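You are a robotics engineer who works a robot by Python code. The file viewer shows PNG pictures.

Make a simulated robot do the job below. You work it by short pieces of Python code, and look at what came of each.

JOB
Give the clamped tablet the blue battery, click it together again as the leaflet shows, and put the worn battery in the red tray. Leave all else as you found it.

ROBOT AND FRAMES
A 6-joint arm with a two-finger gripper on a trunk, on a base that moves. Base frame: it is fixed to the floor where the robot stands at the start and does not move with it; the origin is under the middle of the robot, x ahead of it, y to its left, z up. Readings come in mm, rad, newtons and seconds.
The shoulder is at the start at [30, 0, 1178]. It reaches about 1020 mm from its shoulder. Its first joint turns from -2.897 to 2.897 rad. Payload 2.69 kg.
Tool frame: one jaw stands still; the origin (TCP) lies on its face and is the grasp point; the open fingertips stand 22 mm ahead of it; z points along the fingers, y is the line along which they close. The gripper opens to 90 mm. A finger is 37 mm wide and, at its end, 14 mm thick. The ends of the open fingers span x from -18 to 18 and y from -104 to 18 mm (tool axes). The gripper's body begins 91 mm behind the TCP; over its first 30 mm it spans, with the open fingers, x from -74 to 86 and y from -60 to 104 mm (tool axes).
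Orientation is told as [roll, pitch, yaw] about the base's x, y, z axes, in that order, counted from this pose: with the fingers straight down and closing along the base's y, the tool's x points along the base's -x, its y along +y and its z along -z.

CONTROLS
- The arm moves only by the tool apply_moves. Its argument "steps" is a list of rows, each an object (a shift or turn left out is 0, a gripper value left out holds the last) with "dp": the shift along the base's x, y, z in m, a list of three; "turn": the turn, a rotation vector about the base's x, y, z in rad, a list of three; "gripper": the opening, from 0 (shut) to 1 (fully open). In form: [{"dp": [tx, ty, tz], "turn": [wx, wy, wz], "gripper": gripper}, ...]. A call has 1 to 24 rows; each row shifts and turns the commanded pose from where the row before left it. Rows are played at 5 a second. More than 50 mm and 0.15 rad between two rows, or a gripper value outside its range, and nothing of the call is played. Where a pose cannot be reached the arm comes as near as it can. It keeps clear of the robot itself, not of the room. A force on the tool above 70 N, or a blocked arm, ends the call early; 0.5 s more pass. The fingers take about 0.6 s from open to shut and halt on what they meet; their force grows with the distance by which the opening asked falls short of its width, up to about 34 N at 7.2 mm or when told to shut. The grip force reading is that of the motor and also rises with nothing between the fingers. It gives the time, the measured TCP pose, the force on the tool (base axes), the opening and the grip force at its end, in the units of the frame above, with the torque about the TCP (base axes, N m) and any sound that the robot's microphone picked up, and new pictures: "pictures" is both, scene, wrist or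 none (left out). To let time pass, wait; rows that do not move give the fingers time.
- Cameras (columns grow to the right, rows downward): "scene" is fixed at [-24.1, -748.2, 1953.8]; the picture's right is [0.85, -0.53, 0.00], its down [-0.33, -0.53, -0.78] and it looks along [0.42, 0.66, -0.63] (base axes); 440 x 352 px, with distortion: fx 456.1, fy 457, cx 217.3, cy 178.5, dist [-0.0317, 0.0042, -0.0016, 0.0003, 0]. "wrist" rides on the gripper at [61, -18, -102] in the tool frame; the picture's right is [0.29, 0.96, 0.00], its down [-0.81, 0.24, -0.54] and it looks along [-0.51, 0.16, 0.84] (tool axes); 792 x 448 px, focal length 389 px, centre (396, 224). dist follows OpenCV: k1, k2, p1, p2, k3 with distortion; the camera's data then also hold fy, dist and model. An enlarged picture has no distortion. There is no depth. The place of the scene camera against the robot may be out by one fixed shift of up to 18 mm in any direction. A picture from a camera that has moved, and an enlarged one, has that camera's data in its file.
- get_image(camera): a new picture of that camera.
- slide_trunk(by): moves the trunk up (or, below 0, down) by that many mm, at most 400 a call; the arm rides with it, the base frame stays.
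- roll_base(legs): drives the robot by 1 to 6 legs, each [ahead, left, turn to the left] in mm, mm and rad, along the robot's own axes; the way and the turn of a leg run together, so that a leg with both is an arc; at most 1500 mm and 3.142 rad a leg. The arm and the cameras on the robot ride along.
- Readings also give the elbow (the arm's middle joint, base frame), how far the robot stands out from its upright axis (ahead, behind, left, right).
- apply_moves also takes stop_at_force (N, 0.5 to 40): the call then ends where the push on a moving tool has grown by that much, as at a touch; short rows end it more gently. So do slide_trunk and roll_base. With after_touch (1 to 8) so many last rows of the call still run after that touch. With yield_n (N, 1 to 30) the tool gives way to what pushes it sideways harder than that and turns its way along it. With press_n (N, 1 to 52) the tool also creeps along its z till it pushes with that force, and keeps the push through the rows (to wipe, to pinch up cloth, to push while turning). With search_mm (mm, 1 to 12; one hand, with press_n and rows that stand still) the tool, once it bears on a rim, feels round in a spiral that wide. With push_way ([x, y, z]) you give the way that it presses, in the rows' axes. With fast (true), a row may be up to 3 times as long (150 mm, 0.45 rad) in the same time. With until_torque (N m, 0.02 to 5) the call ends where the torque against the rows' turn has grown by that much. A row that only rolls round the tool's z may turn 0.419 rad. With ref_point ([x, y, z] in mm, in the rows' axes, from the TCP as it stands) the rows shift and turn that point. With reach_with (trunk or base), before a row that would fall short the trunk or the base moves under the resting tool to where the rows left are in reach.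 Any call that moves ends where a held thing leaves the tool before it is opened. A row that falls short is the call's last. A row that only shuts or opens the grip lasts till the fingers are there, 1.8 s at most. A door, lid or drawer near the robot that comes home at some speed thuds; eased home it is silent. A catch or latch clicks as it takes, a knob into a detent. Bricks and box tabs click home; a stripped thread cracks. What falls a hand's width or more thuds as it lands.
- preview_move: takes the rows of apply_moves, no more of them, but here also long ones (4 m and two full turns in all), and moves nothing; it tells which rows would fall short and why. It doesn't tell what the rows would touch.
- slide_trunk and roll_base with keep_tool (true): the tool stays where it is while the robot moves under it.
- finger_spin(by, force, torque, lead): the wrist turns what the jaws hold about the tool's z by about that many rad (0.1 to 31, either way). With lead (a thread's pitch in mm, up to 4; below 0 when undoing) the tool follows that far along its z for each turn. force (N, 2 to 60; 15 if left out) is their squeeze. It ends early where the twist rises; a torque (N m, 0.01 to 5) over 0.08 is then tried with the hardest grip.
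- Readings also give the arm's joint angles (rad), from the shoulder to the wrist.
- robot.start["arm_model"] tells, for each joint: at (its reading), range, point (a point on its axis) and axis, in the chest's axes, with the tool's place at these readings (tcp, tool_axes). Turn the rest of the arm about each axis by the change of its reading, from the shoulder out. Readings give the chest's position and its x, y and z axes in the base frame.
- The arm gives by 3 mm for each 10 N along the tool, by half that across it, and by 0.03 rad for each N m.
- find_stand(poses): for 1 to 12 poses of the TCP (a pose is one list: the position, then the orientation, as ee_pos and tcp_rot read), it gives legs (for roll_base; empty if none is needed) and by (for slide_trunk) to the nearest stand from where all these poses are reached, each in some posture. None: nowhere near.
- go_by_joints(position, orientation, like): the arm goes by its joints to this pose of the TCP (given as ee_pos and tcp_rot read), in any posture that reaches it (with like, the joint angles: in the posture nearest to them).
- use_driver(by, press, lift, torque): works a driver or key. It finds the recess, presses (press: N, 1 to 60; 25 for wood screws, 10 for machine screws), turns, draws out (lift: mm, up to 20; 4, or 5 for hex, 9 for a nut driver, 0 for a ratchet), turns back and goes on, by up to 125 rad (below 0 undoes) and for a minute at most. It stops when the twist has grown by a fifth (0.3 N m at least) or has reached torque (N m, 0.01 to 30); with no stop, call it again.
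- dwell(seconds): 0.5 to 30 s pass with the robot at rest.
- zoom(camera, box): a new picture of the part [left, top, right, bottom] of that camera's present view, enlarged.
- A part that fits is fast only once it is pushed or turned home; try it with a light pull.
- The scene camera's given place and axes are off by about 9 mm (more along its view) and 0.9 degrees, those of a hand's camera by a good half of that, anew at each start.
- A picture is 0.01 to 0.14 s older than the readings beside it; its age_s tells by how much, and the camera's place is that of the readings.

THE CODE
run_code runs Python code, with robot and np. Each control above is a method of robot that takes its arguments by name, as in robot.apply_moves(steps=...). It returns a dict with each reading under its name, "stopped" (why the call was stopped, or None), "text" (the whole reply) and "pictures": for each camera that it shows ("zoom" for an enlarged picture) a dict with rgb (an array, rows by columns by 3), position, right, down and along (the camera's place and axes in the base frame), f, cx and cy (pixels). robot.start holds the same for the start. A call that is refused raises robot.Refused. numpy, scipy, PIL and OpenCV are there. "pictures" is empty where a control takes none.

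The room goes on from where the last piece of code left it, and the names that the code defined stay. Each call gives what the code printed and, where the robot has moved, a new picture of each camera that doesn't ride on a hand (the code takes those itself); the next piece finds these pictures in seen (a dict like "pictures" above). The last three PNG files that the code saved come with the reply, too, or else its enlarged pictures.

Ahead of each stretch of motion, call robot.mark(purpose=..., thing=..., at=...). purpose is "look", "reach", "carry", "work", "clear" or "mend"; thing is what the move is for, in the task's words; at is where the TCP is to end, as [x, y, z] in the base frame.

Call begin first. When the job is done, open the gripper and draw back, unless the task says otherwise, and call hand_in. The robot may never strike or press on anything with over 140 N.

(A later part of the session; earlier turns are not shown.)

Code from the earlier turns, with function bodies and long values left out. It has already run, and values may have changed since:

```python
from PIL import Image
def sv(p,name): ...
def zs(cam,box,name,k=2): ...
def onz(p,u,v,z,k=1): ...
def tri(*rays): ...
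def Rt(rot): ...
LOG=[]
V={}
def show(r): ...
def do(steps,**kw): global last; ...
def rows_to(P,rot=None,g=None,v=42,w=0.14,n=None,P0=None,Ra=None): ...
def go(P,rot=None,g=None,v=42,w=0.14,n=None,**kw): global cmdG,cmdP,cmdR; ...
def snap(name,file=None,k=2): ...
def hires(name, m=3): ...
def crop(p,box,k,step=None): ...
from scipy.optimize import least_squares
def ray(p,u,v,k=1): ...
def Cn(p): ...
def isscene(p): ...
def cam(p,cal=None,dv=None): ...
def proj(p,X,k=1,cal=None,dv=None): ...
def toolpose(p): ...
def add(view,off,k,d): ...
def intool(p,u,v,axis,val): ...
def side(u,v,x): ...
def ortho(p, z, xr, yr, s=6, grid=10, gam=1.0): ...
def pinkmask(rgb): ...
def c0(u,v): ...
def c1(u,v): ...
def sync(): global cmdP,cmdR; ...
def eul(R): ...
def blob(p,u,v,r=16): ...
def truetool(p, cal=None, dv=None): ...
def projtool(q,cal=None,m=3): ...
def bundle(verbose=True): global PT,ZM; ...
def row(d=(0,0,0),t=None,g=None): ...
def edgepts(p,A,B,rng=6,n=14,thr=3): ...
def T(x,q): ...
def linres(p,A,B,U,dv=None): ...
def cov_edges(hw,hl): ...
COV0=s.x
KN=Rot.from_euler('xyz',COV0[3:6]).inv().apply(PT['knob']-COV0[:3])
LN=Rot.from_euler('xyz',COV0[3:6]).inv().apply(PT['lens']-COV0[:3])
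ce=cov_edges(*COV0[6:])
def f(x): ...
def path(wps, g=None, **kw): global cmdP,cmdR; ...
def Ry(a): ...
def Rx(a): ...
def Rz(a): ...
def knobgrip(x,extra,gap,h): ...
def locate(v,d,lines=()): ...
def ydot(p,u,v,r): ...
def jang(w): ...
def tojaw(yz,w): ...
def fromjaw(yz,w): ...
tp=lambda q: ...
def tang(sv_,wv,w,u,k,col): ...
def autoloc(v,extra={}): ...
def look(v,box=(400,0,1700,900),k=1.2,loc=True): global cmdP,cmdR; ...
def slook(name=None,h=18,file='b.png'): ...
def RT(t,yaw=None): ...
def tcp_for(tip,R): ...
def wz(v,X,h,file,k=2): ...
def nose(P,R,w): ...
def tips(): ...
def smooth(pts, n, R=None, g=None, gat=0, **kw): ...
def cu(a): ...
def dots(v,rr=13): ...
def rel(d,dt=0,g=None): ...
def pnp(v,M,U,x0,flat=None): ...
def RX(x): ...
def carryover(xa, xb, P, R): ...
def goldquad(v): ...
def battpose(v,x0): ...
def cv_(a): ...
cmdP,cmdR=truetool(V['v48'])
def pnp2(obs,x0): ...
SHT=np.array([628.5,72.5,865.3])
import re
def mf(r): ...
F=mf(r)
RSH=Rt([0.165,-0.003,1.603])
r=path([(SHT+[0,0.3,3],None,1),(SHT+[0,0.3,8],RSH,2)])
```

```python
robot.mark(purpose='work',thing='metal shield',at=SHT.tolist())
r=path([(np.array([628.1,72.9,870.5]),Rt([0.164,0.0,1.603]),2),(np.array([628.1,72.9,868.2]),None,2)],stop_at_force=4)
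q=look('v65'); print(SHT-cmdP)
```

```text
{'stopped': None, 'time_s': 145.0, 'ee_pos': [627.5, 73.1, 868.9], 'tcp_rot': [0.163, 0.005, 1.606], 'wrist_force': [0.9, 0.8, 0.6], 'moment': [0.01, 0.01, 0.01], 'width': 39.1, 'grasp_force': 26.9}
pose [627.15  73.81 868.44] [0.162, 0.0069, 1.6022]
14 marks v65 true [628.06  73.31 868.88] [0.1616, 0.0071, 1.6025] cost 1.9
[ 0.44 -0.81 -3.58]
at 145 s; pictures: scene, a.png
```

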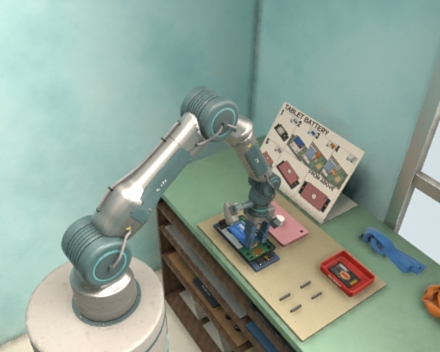

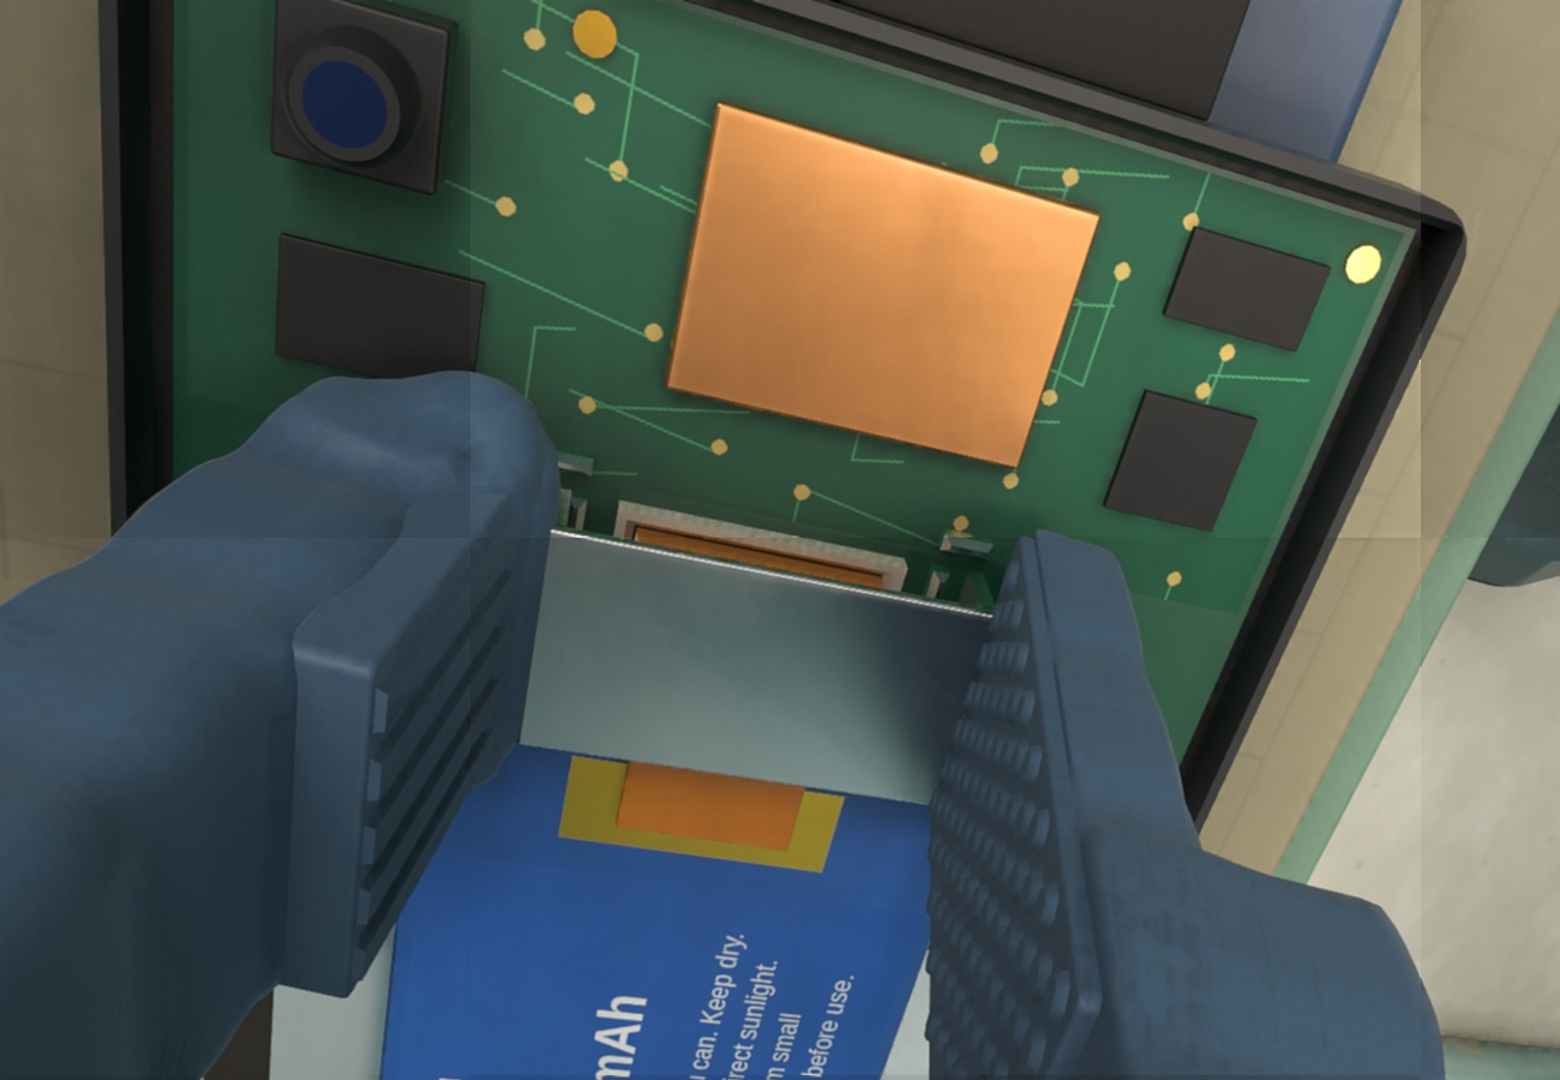

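```python
r=do([row((0.25,-0.45,-0.8),(0.003,0.002,0))]+[row((0,0,-1)) for i in range(8)]+[row(),row()],stop_at_force=14); sync()
q=look('v66'); tips(); slook('z66'); print(SHT-cmdP)
```

```text
{'stopped': "stopped in row 10: the force on the tool changed by as much as was asked; the commanded pose now lies on the row's line, as far along as the tool got", 'time_s': 147.6, 'ee_pos': [629.3, 72.3, 865.3], 'tcp_rot': [0.167, -0.009, 1.604], 'wrist_force': [-0.8, 1.6, 1.8], 'moment': [0.03, -0.06, 0.02], 'width': 39.1, 'grasp_force': 26.9}
    ['heard: snap', "stopped in row 10: the force on the tool changed by as much as was asked; the commanded pose now lies on the row's line, as far along as the tool got"]
pose [629.1   73.2  864.68] [0.1646, -0.0071, 1.6016]
14 marks v66 true [628.74  72.83 865.26] [0.165, -0.007, 1.6019] cost 0.9
tip [625.12  72.87 843.55] nose centre [672.02  74.3  847.57]
[-0.24 -0.33  0.04]
at 148 s; pictures: scene, a.png, b.png
```

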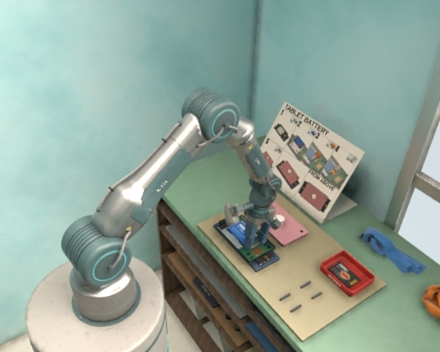

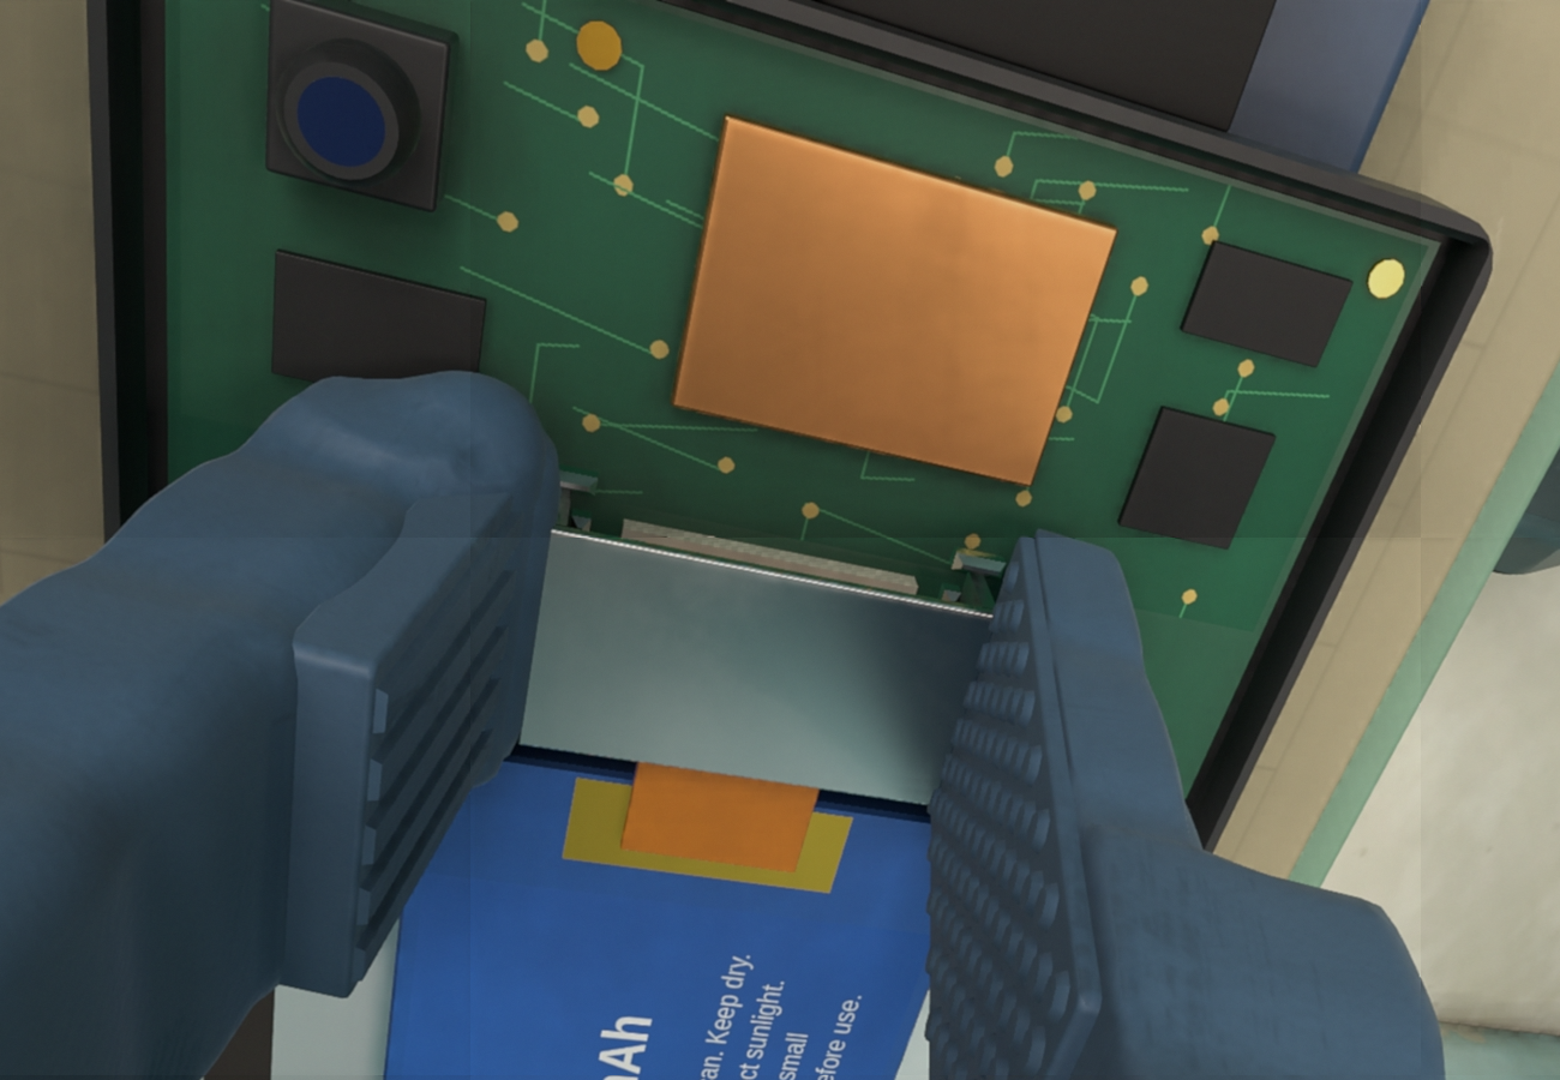

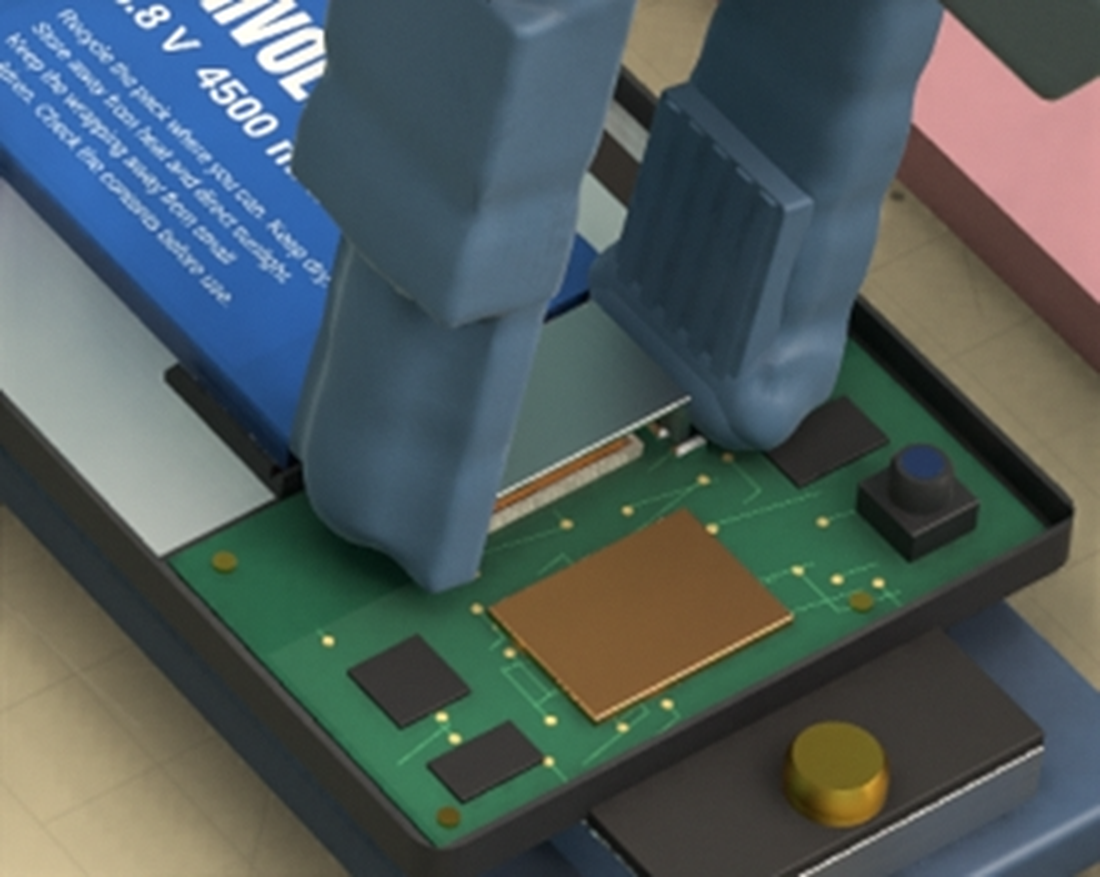

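```python
r=do([row((0,0.4,0.7))]+[row()]*4); F=mf(r)
```

```text
{'stopped': None, 'time_s': 148.6, 'ee_pos': [629.3, 72.4, 865.3], 'tcp_rot': [0.166, -0.006, 1.601], 'wrist_force': [-0.3, -2.8, -2.1], 'moment': [-0.02, -0.03, -0.02], 'width': 39.1, 'grasp_force': 27.1}
    ['mean force: [-0.5, -1.9, -1.99]']
at 149 s; pictures: scene
```

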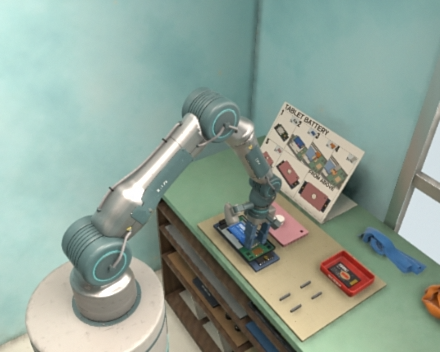

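```python
robot.mark(purpose='clear',thing='metal shield',at=[626,73,882])
r=do([row((0,-0.2,-0.8)),row(g=44),row((-1.5,0,0.3)),row((-0.8,0,3)),row((-0.3,0,6)),row((0,0,8))]); sync()
q=look('v67'); tips(); slook('z67')
for n in ['hA','hB','hC','hD']: print(n,(proj(q,PT[n])-[400,0])*1.2)
```

```text
{'stopped': None, 'time_s': 150.5, 'ee_pos': [625.7, 73.4, 880.1], 'tcp_rot': [0.166, -0.006, 1.601], 'wrist_force': [0.6, 0.0, 0.7], 'moment': [0.04, 0.01, -0.02], 'width': 44.3, 'grasp_force': 0.0}
pose [627.32  72.55 881.64] [0.1663, -0.0071, 1.6002]
16 marks v67 true [626.9   73.05 881.46] [0.1663, -0.0075, 1.6009] cost 1.0
tip [623.25  73.11 859.76] nose centre [675.24  74.65 863.04]
hA [541.33 450.45]
hB [950.63 536.01]
hC [896.63 716.39]
hD [513.65 651.62]
at 151 s; pictures: scene, a.png, b.png
```

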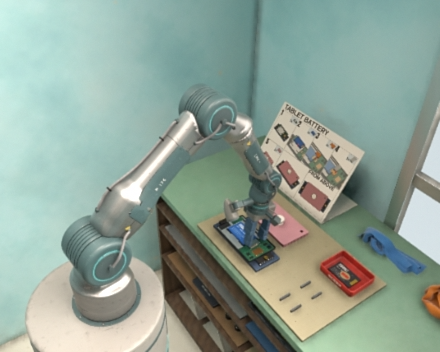

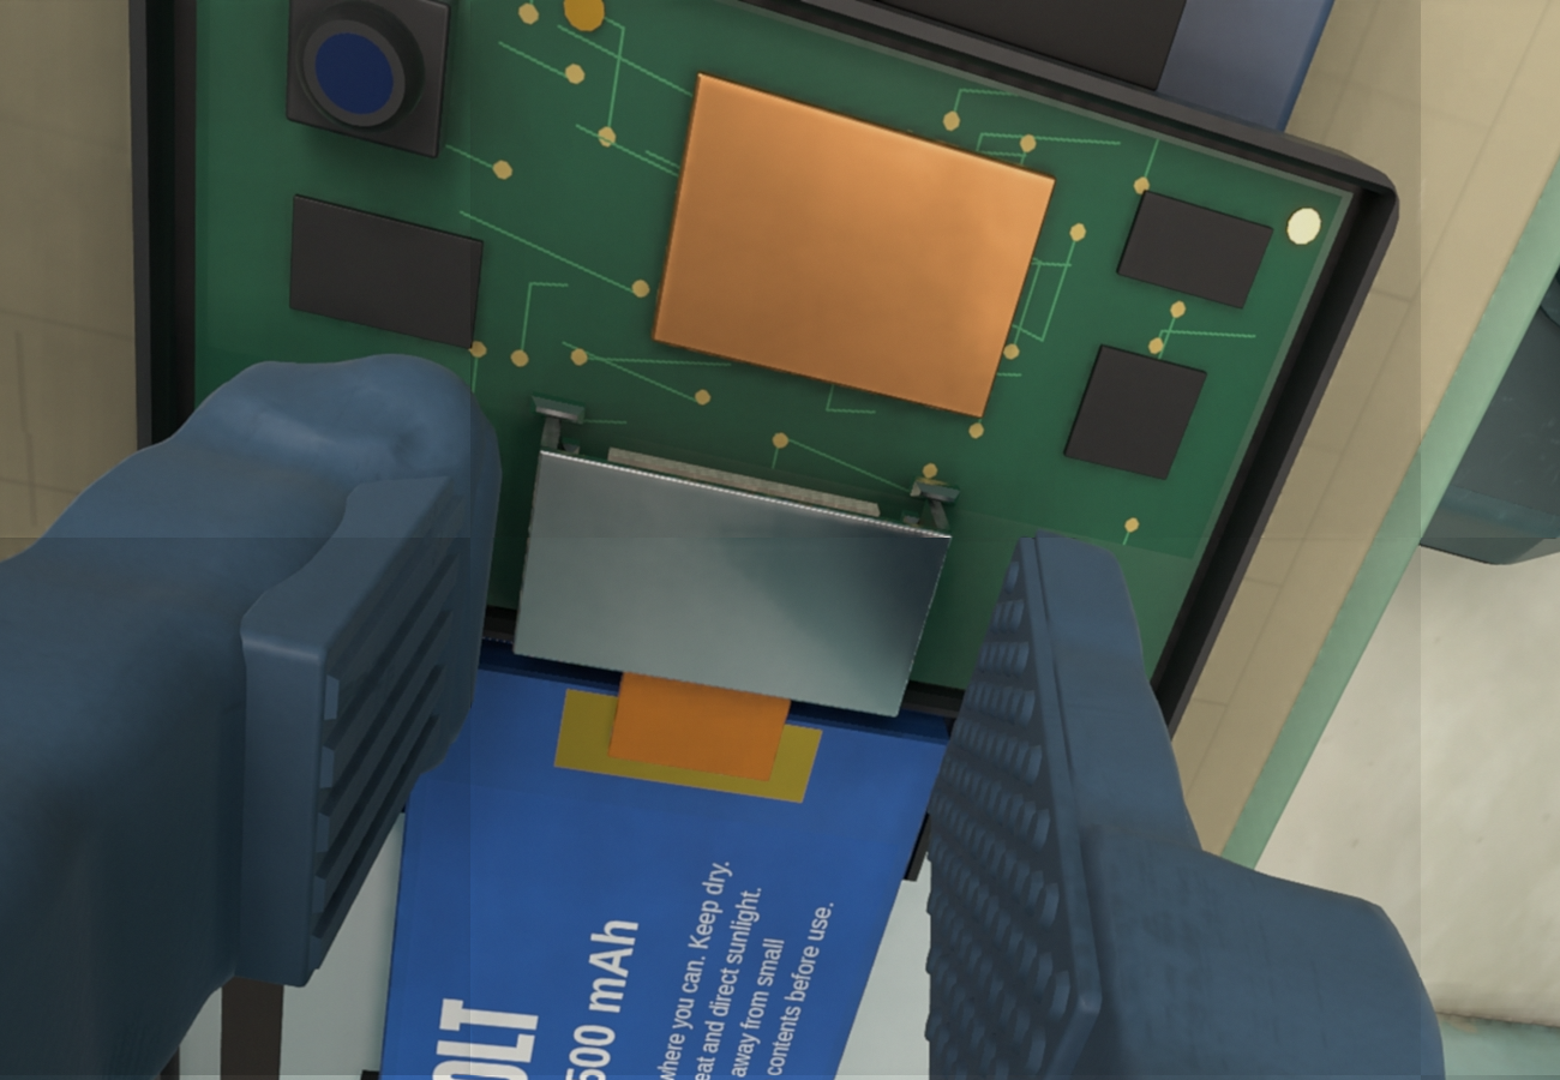

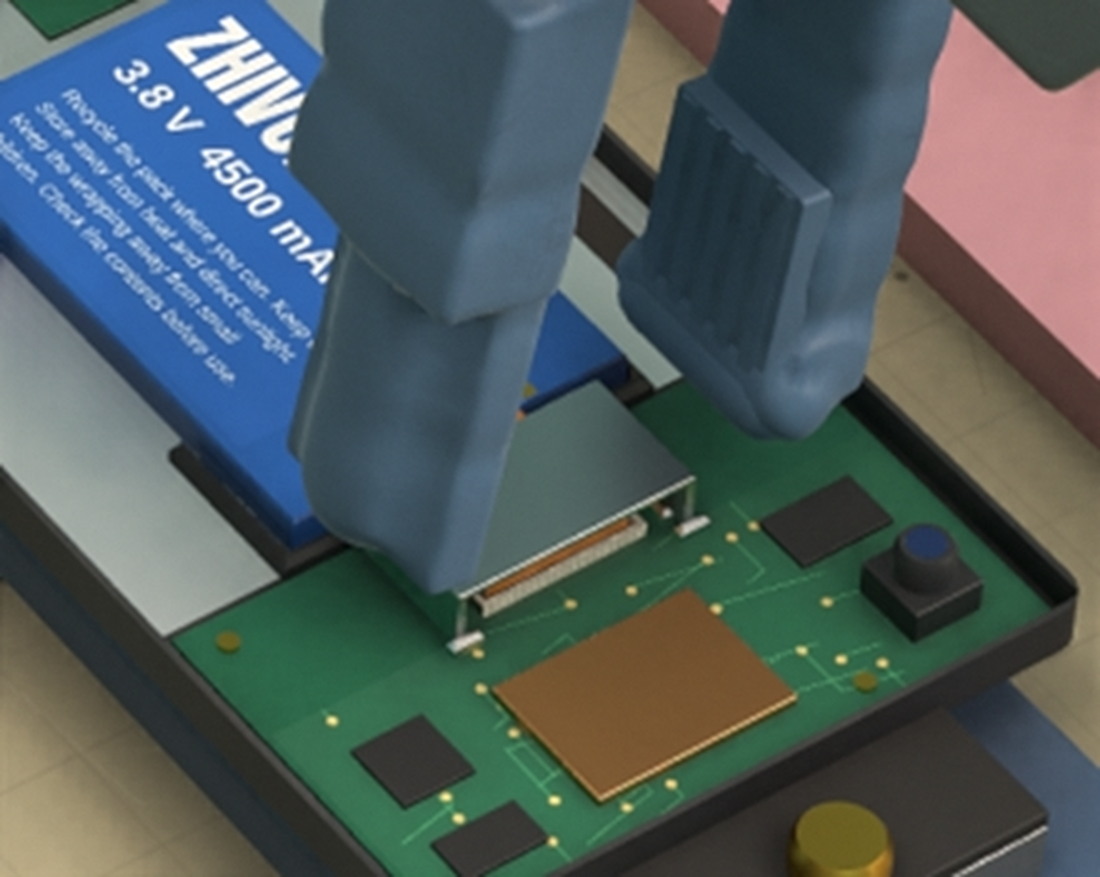

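```python
print(COV0,KN,LN); print({k:(type(v),np.shape(v) if not isinstance(v,dict) else list(v.keys())) for k,v in ce.items()} if isinstance(ce,dict) else ce)
def sheet(names,file,k=0.42):
    ims=[Image.fromarray(V[n]['rgb']).resize((int(2376*k),int(1344*k)),Image.LANCZOS) for n in names]
    W,H=ims[0].size; S=Image.new('RGB',(2*W,H*((len(ims)+1)//2)))
    for i,im in enumerate(ims): S.paste(im,((i%2)*W,(i//2)*H))
    S.save(file)
sheet(['v1','v2','v3','v5'],'a.png'); sheet(['v8','v10','v11','v12'],'b.png')
Image.fromarray(V['zT']['rgb']).resize((1100,960),Image.LANCZOS).save('c.png')
for n in ['v0','v1','v2','v3','v4','v5','v6','v8','v9','v10','v11','v12']: print(n,V[n]['rgb'].shape,'dv' in V[n],truetool(V[n])[0])
```

```text
[643.13 116.92 851.24  -0.    -0.     0.03  57.81  97.81] [ 0.44  0.1  16.63] [ 38.66 -79.61  -1.04]
{'+x': (<class 'tuple'>, (2, 3)), '-x': (<class 'tuple'>, (2, 3)), '+y': (<class 'tuple'>, (2, 3)), '-y': (<class 'tuple'>, (2, 3))}
v0 (1344, 2376, 3) True [ 298.78  359.18 1077.55]
v1 (1344, 2376, 3) True [ 496.21  200.96 1016.28]
v2 (1344, 2376, 3) True [612.68 109.97 943.56]
v3 (1344, 2376, 3) True [621.47 119.56 891.49]
v4 (1344, 2376, 3) True [623.04 117.41 872.95]
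v5 (1344, 2376, 3) True [625.55 117.54 873.29]
v6 (1344, 2376, 3) True [624.33 117.47 884.68]
v8 (1344, 2376, 3) True [635.58 122.05 888.52]
v9 (1344, 2376, 3) False [639.94 120.8  878.28]
v10 (1344, 2376, 3) False [641.18 119.76 897.27]
v11 (1344, 2376, 3) True [778.19 128.8  847.93]
v12 (1344, 2376, 3) True [623.56  64.29 903.79]
at 151 s; pictures: a.png, b.png, c.png
```

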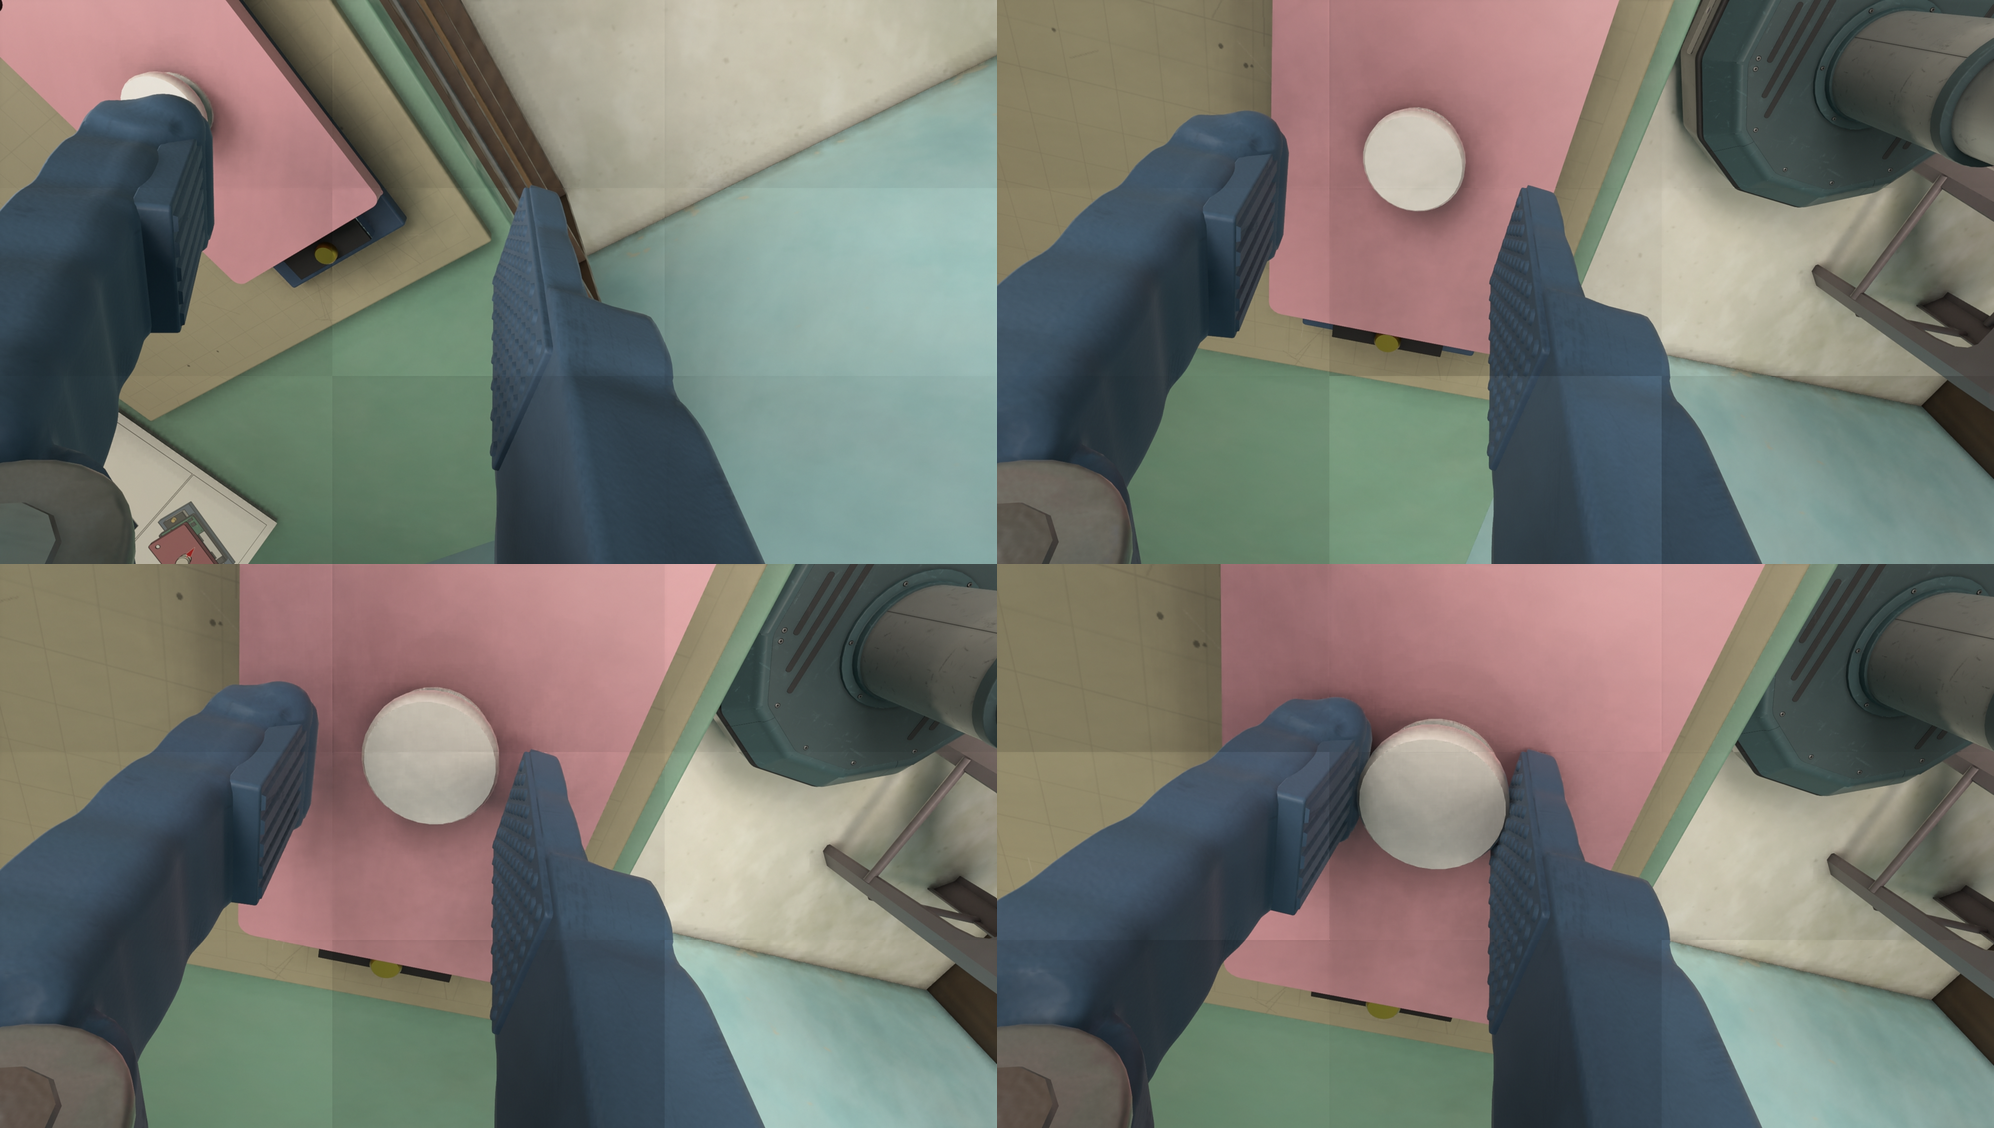

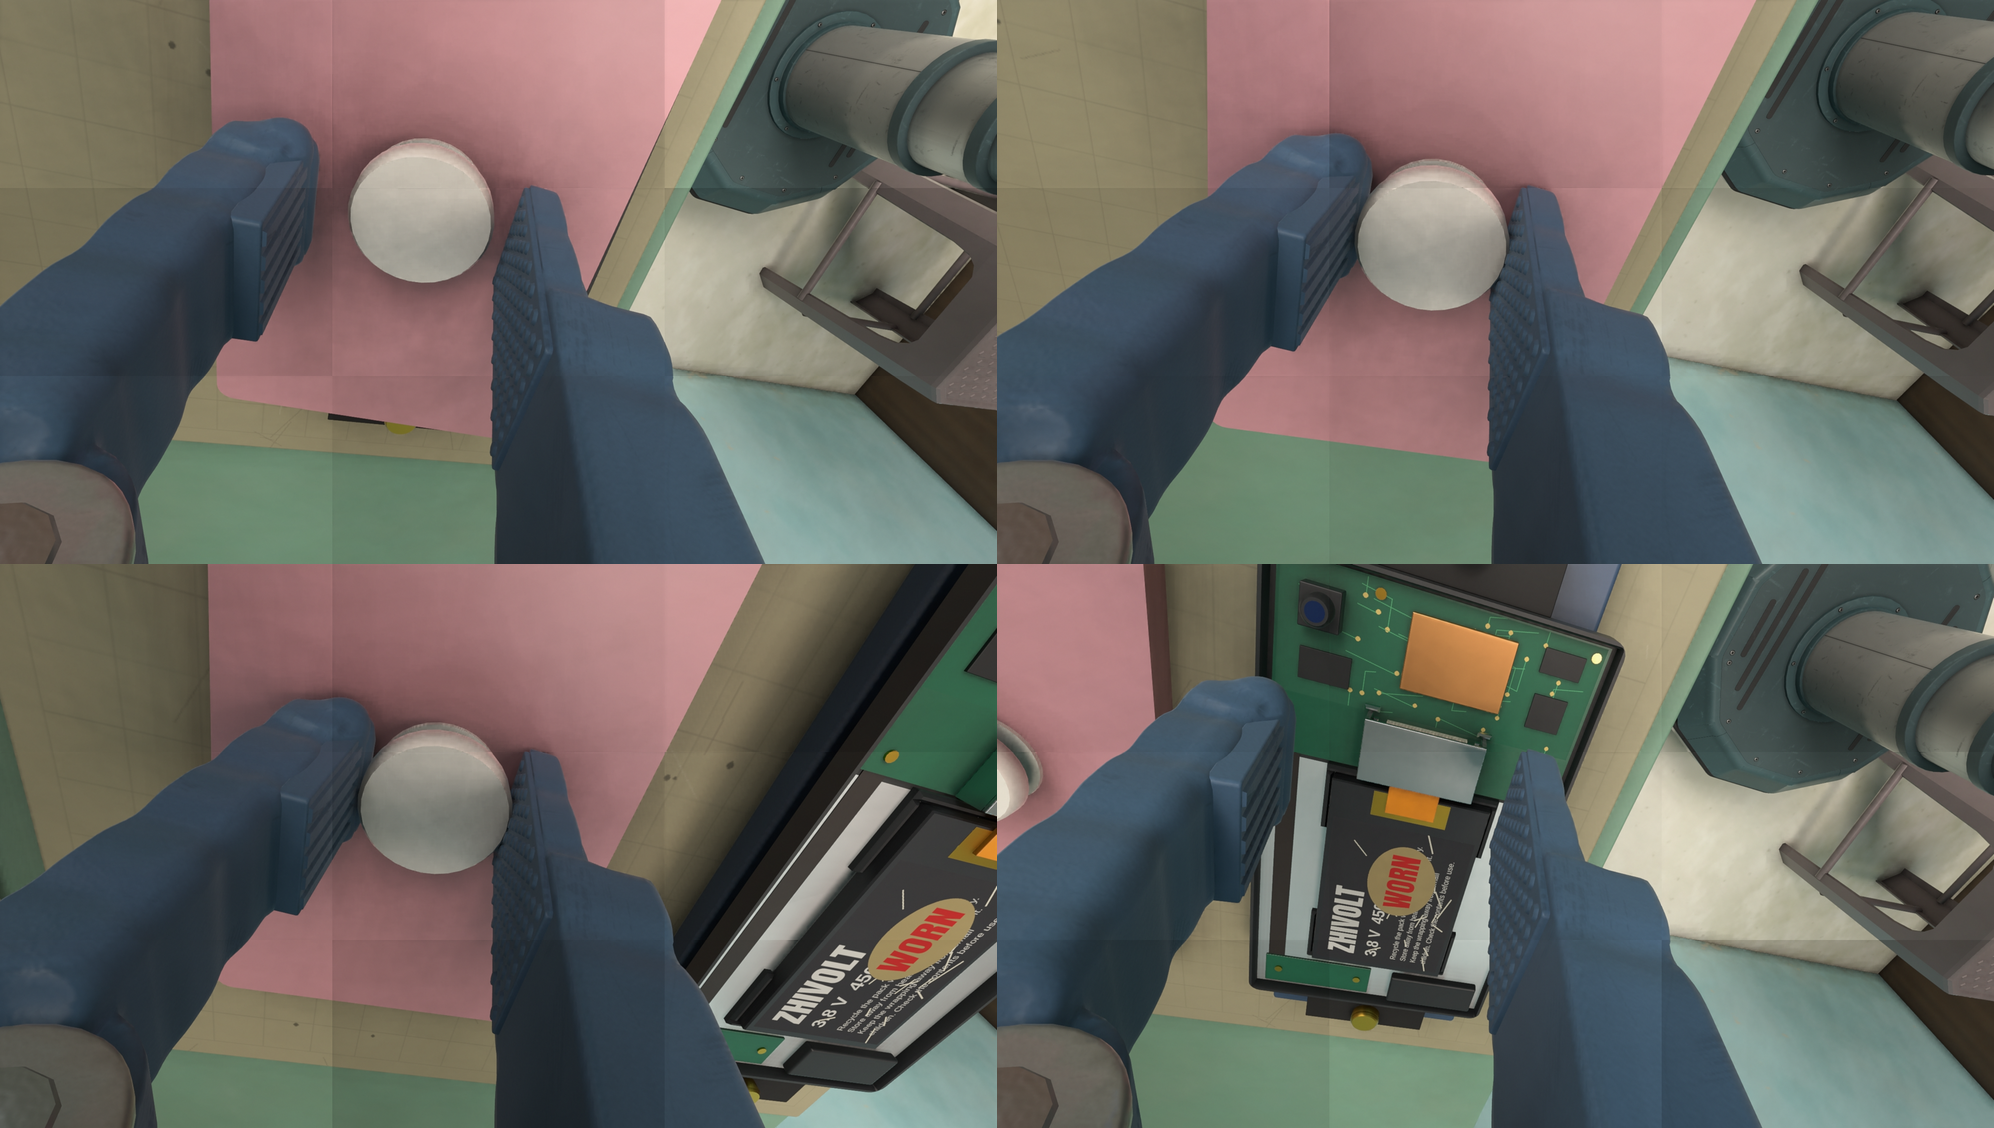

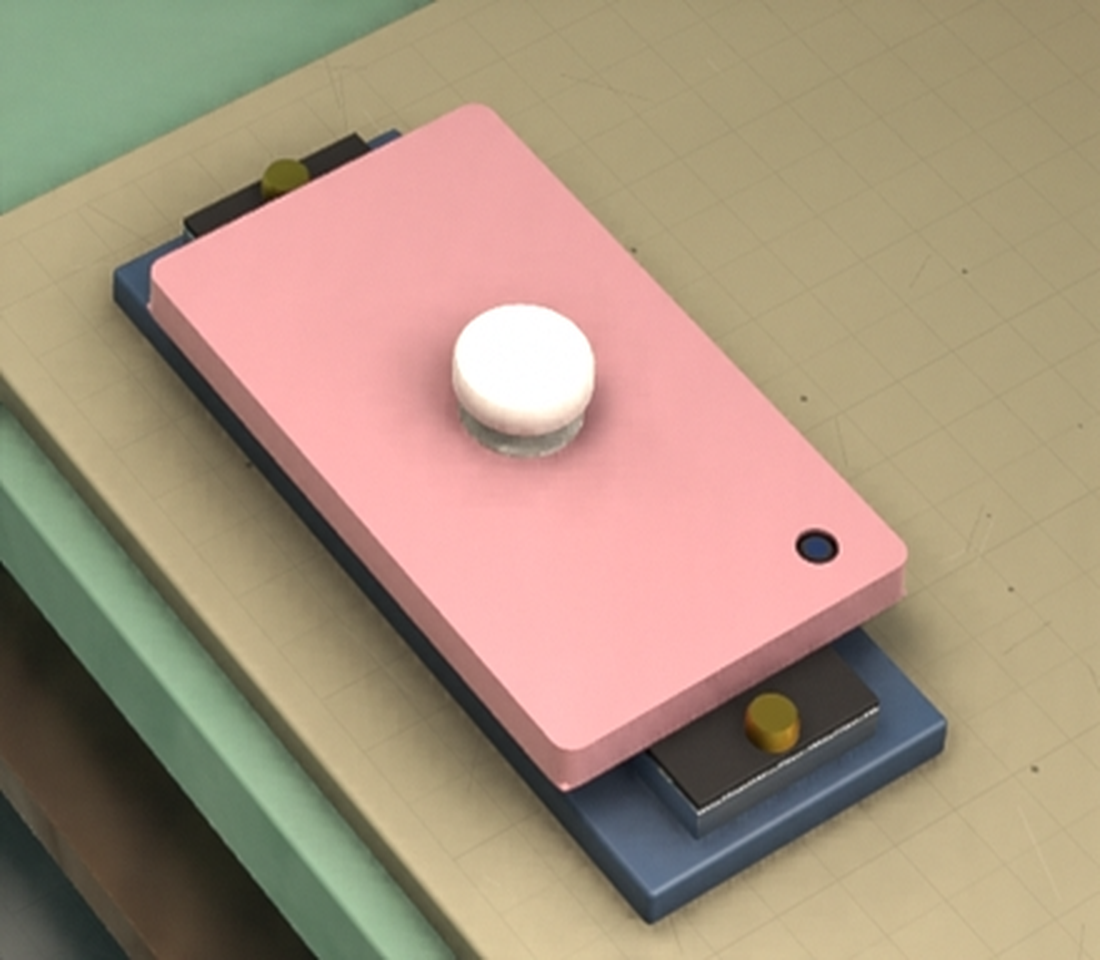

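```python
def cedges(hx,hy,m=9):
    return {'+x':([hx,-hy+m,0],[hx,hy-m,0]),'-x':([-hx,-hy+m,0],[-hx,hy-m,0]),'+y':([-hx+m,hy,0],[hx-m,hy,0]),'-y':([-hx+m,-hy,0],[hx-m,-hy,0])}
def pinkish(c): return c[0]>c[1]*1.2 and c[0]>c[2]*1.15 and abs(float(c[1])-float(c[2]))<0.12*c[0] and c[0]>70
def cpts(v,x,rng=10,n=30):
    p=V[v]; E=cedges(*HS); out={}; cc=proj(p,T(x,[0,0,0]))
    for e,(A,B) in E.items():
        # sample only the part in front of the camera and inside the picture
        ks=np.linspace(0,1,200); Q=T(x,np.array(A)+(np.array(B)-A)*ks[:,None]); u=proj(p,Q); H,W=p['rgb'].shape[:2]
        ok=(u[:,0]>15)&(u[:,0]<W-15)&(u[:,1]>15)&(u[:,1]<H-15)
        if ok.sum()<10: continue
        Q=Q[ok]; U=edgepts(p,Q[0],Q[-1],rng=rng,n=n); a,b=proj(p,Q[0]),proj(p,Q[-1]); t=(b-a)/np.linalg.norm(b-a); nr=np.array([-t[1],t[0]]); nr*=np.sign((cc-a)@nr)
        G=[]
        for u in U:
            i=np.clip((u+4*nr).astype(int),0,[W-1,H-1]); o=np.clip((u-4*nr).astype(int),0,[W-1,H-1]); ci=p['rgb'][i[1],i[0]]; co=p['rgb'][o[1],o[0]]
            if pinkish(ci) and not(co[2]>co[0]*1.25): G.append(u)
        if len(G)>2: out[e]=np.array(G)
    return out
def cfit(vs,x0,size=False,flat=0.001,z=None,rngs=(12,5),quiet=False):
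    global HS
    x=np.array(x0[:6],float)
    for rng in rngs:
        O={v:cpts(v,x,rng if not isscene(V[v]) else max(3,rng*.5)) for v in vs}
        def f(y):
            E=cedges(*(y[6:8] if size else HS))
            r=[linres(V[v],T(y,E[e][0]),T(y,E[e][1]),U)/(0.4 if isscene(V[v]) else 1) for v in vs for e,U in O[v].items()]
            return np.concatenate(r+[y[3:5]/flat]+([[(y[2]-z)/0.02]] if z else []))
        s=least_squares(f,np.r_[x,HS] if size else x,x_scale='jac',loss='soft_l1'); x=s.x[:6]
        if size: HS=s.x[6:8]
    E=cedges(*HS)
    if not quiet:
        print('cover',x[:3],x[3:]*1000,HS)
        for v in vs: print('  ',v,{e:(len(U),round(float(np.median(linres(V[v],T(x,E[e][0]),T(x,E[e][1]),U))),1)) for e,U in O[v].items()})
    return x
HS=COV0[6:8].copy()
C0=cfit(['v0','v1','v2','v3','v4','v5','zT'],COV0,size=True,flat=0.0002)
C0w=cfit(['v2','v3','v4','v5'],C0,flat=0.0002)
C0s=cfit(['zT'],C0,flat=0.0002,z=C0[2])
CP=cfit(['v11'],np.r_[796,129,825.5,0,0,0.031],flat=0.001,rngs=(20,6))
V['zC']=zs('scene',[225,185,305,255],'a.png',2.5)
CPs=cfit(['zC'],CP,flat=0.0002,z=CP[2])
print(PT['knob']-C0[:3])
```

```text
cover [643.41 117.06 851.33] [-1.28 -0.22 33.49] [57.9  97.35]
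   v0 {'+x': (30, 1.3), '-x': (20, 1.0), '+y': (30, 0.0)}
   v1 {'+x': (14, 1.0), '-x': (30, 0.1), '+y': (23, -1.0)}
   v2 {'+x': (16, -0.3), '-x': (16, -0.5), '+y': (22, -0.3)}
   v3 {'+x': (12, -0.7), '-x': (20, 0.3), '+y': (28, 0.5)}
   v4 {'+x': (13, -0.0), '-x': (20, 0.0), '+y': (28, 0.2)}
   v5 {'+x': (14, -0.2), '-x': (20, -0.0), '+y': (27, 0.2)}
   zT {'+x': (30, 0.2), '-x': (30, -0.2), '+y': (30, -0.0), '-y': (30, 0.0)}
cover [643.4  116.9  851.32] [-0.11 -0.06 33.56] [57.9  97.35]
   v2 {'+x': (16, -0.3), '-x': (16, -0.5), '+y': (22, -0.5)}
   v3 {'+x': (12, -0.4), '-x': (20, 0.3), '+y': (28, 0.2)}
   v4 {'+x': (13, 0.2), '-x': (20, -0.0), '+y': (28, -0.0)}
   v5 {'+x': (14, 0.2), '-x': (20, -0.1), '+y': (27, 0.2)}
cover [643.41 117.08 851.33] [-0.04 -0.16 34.09] [57.9  97.35]
   zT {'+x': (30, 0.2), '-x': (30, -0.2), '+y': (30, 0.0), '-y': (30, -0.0)}
cover [795.76 128.97 826.48] [ -0.39 -12.07  24.24] [57.9  97.35]
   v11 {'+x': (14, 0.0), '-x': (20, 0.0), '+y': (28, 0.0)}
cover [795.92 128.89 826.48] [ 0.   -0.   22.13] [57.9  97.35]
   zC {'+x': (30, 0.0), '-x': (15, 0.0), '-y': (30, -0.0)}
[ 0.35 -0.28 16.88]
at 151 s; pictures: a.png
```

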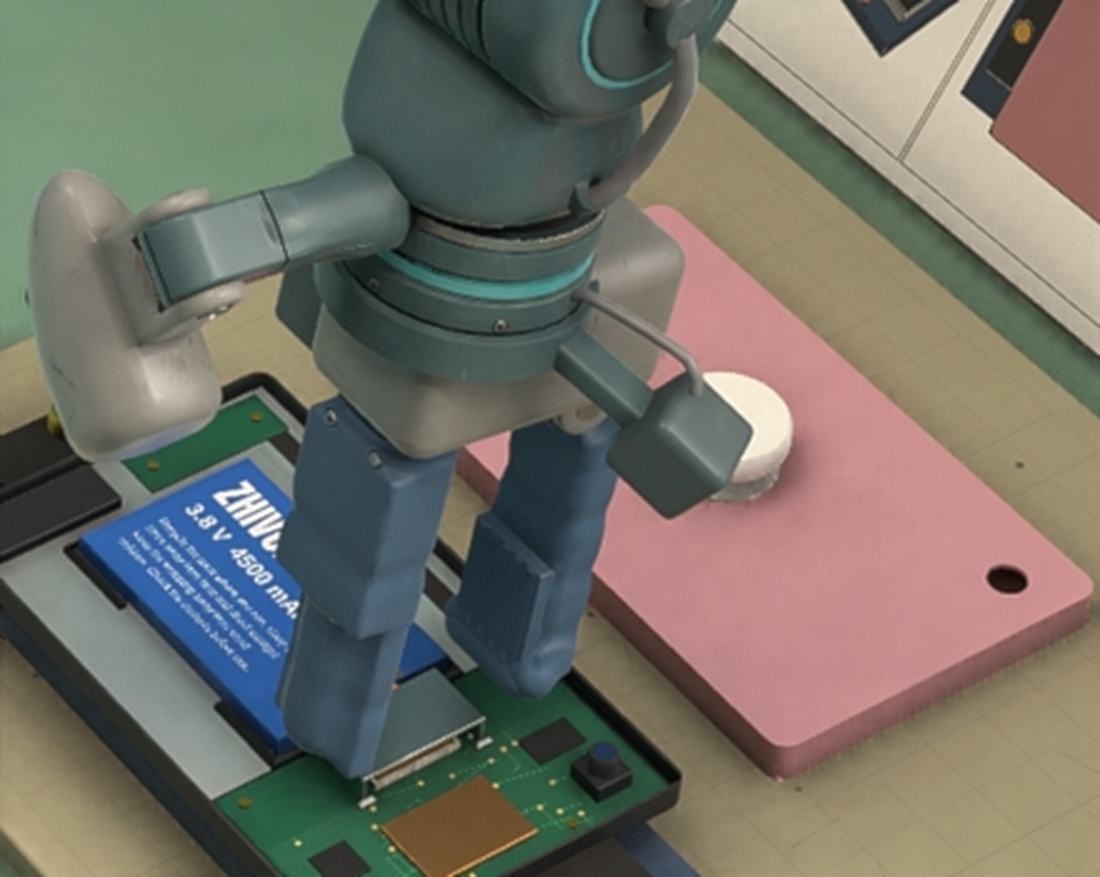

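```python
CPk=np.r_[796.5,129.5,825.6,0,0,0.0225]
KN=np.array([0.3,-0.1,16.8])
Pk,Rk=knobgrip(CPk,0.05,0,0.4); print(Pk,eul(Rk))
robot.mark(purpose='reach',thing='pink cover',at=Pk.tolist())
r=smooth([cmdP+[20,8,22],Pk+[-15,-5,55],Pk+[-3.5,0,17]],10,R=Rk,g=51)
q=hires('v68'); Image.fromarray(q['rgb']).resize((1584,896),Image.LANCZOS).save('a.png'); tips()
x=cfit(['v68'],CPk,flat=0.002,rngs=(20,6)); slook('z68',h=32); cfit(['z68'],CPk,flat=0.0002,z=825.6)
```

```text
[778.06 128.98 847.97] [0.05, 0.0, 1.5933]
{'stopped': None, 'time_s': 153.0, 'ee_pos': [773.0, 128.9, 864.2], 'tcp_rot': [0.05, 0.0, 1.595], 'wrist_force': [-0.8, 0.6, 1.2], 'moment': [-0.02, -0.01, 0.0], 'width': 51.4, 'grasp_force': 0.0}
pose [774.05 129.78 866.29] [0.0487, 0.0018, 1.5937]
tip [772.44 129.29 843.27] nose centre [830.7  130.67 852.95]
cover [798.04 128.67 826.29] [-0.64 -1.18 21.19] [57.9  97.35]
   v68 {'+x': (12, 0.1), '-x': (19, 0.0), '+y': (30, -0.0)}
cover [796.54 129.31 825.6 ] [-0.61 -0.06 22.41] [57.9  97.35]
   z68 {'+x': (19, 0.1), '-x': (30, -0.0), '+y': (24, 0.2), '-y': (30, -0.1)}
at 153 s; pictures: scene, a.png, b.png
```

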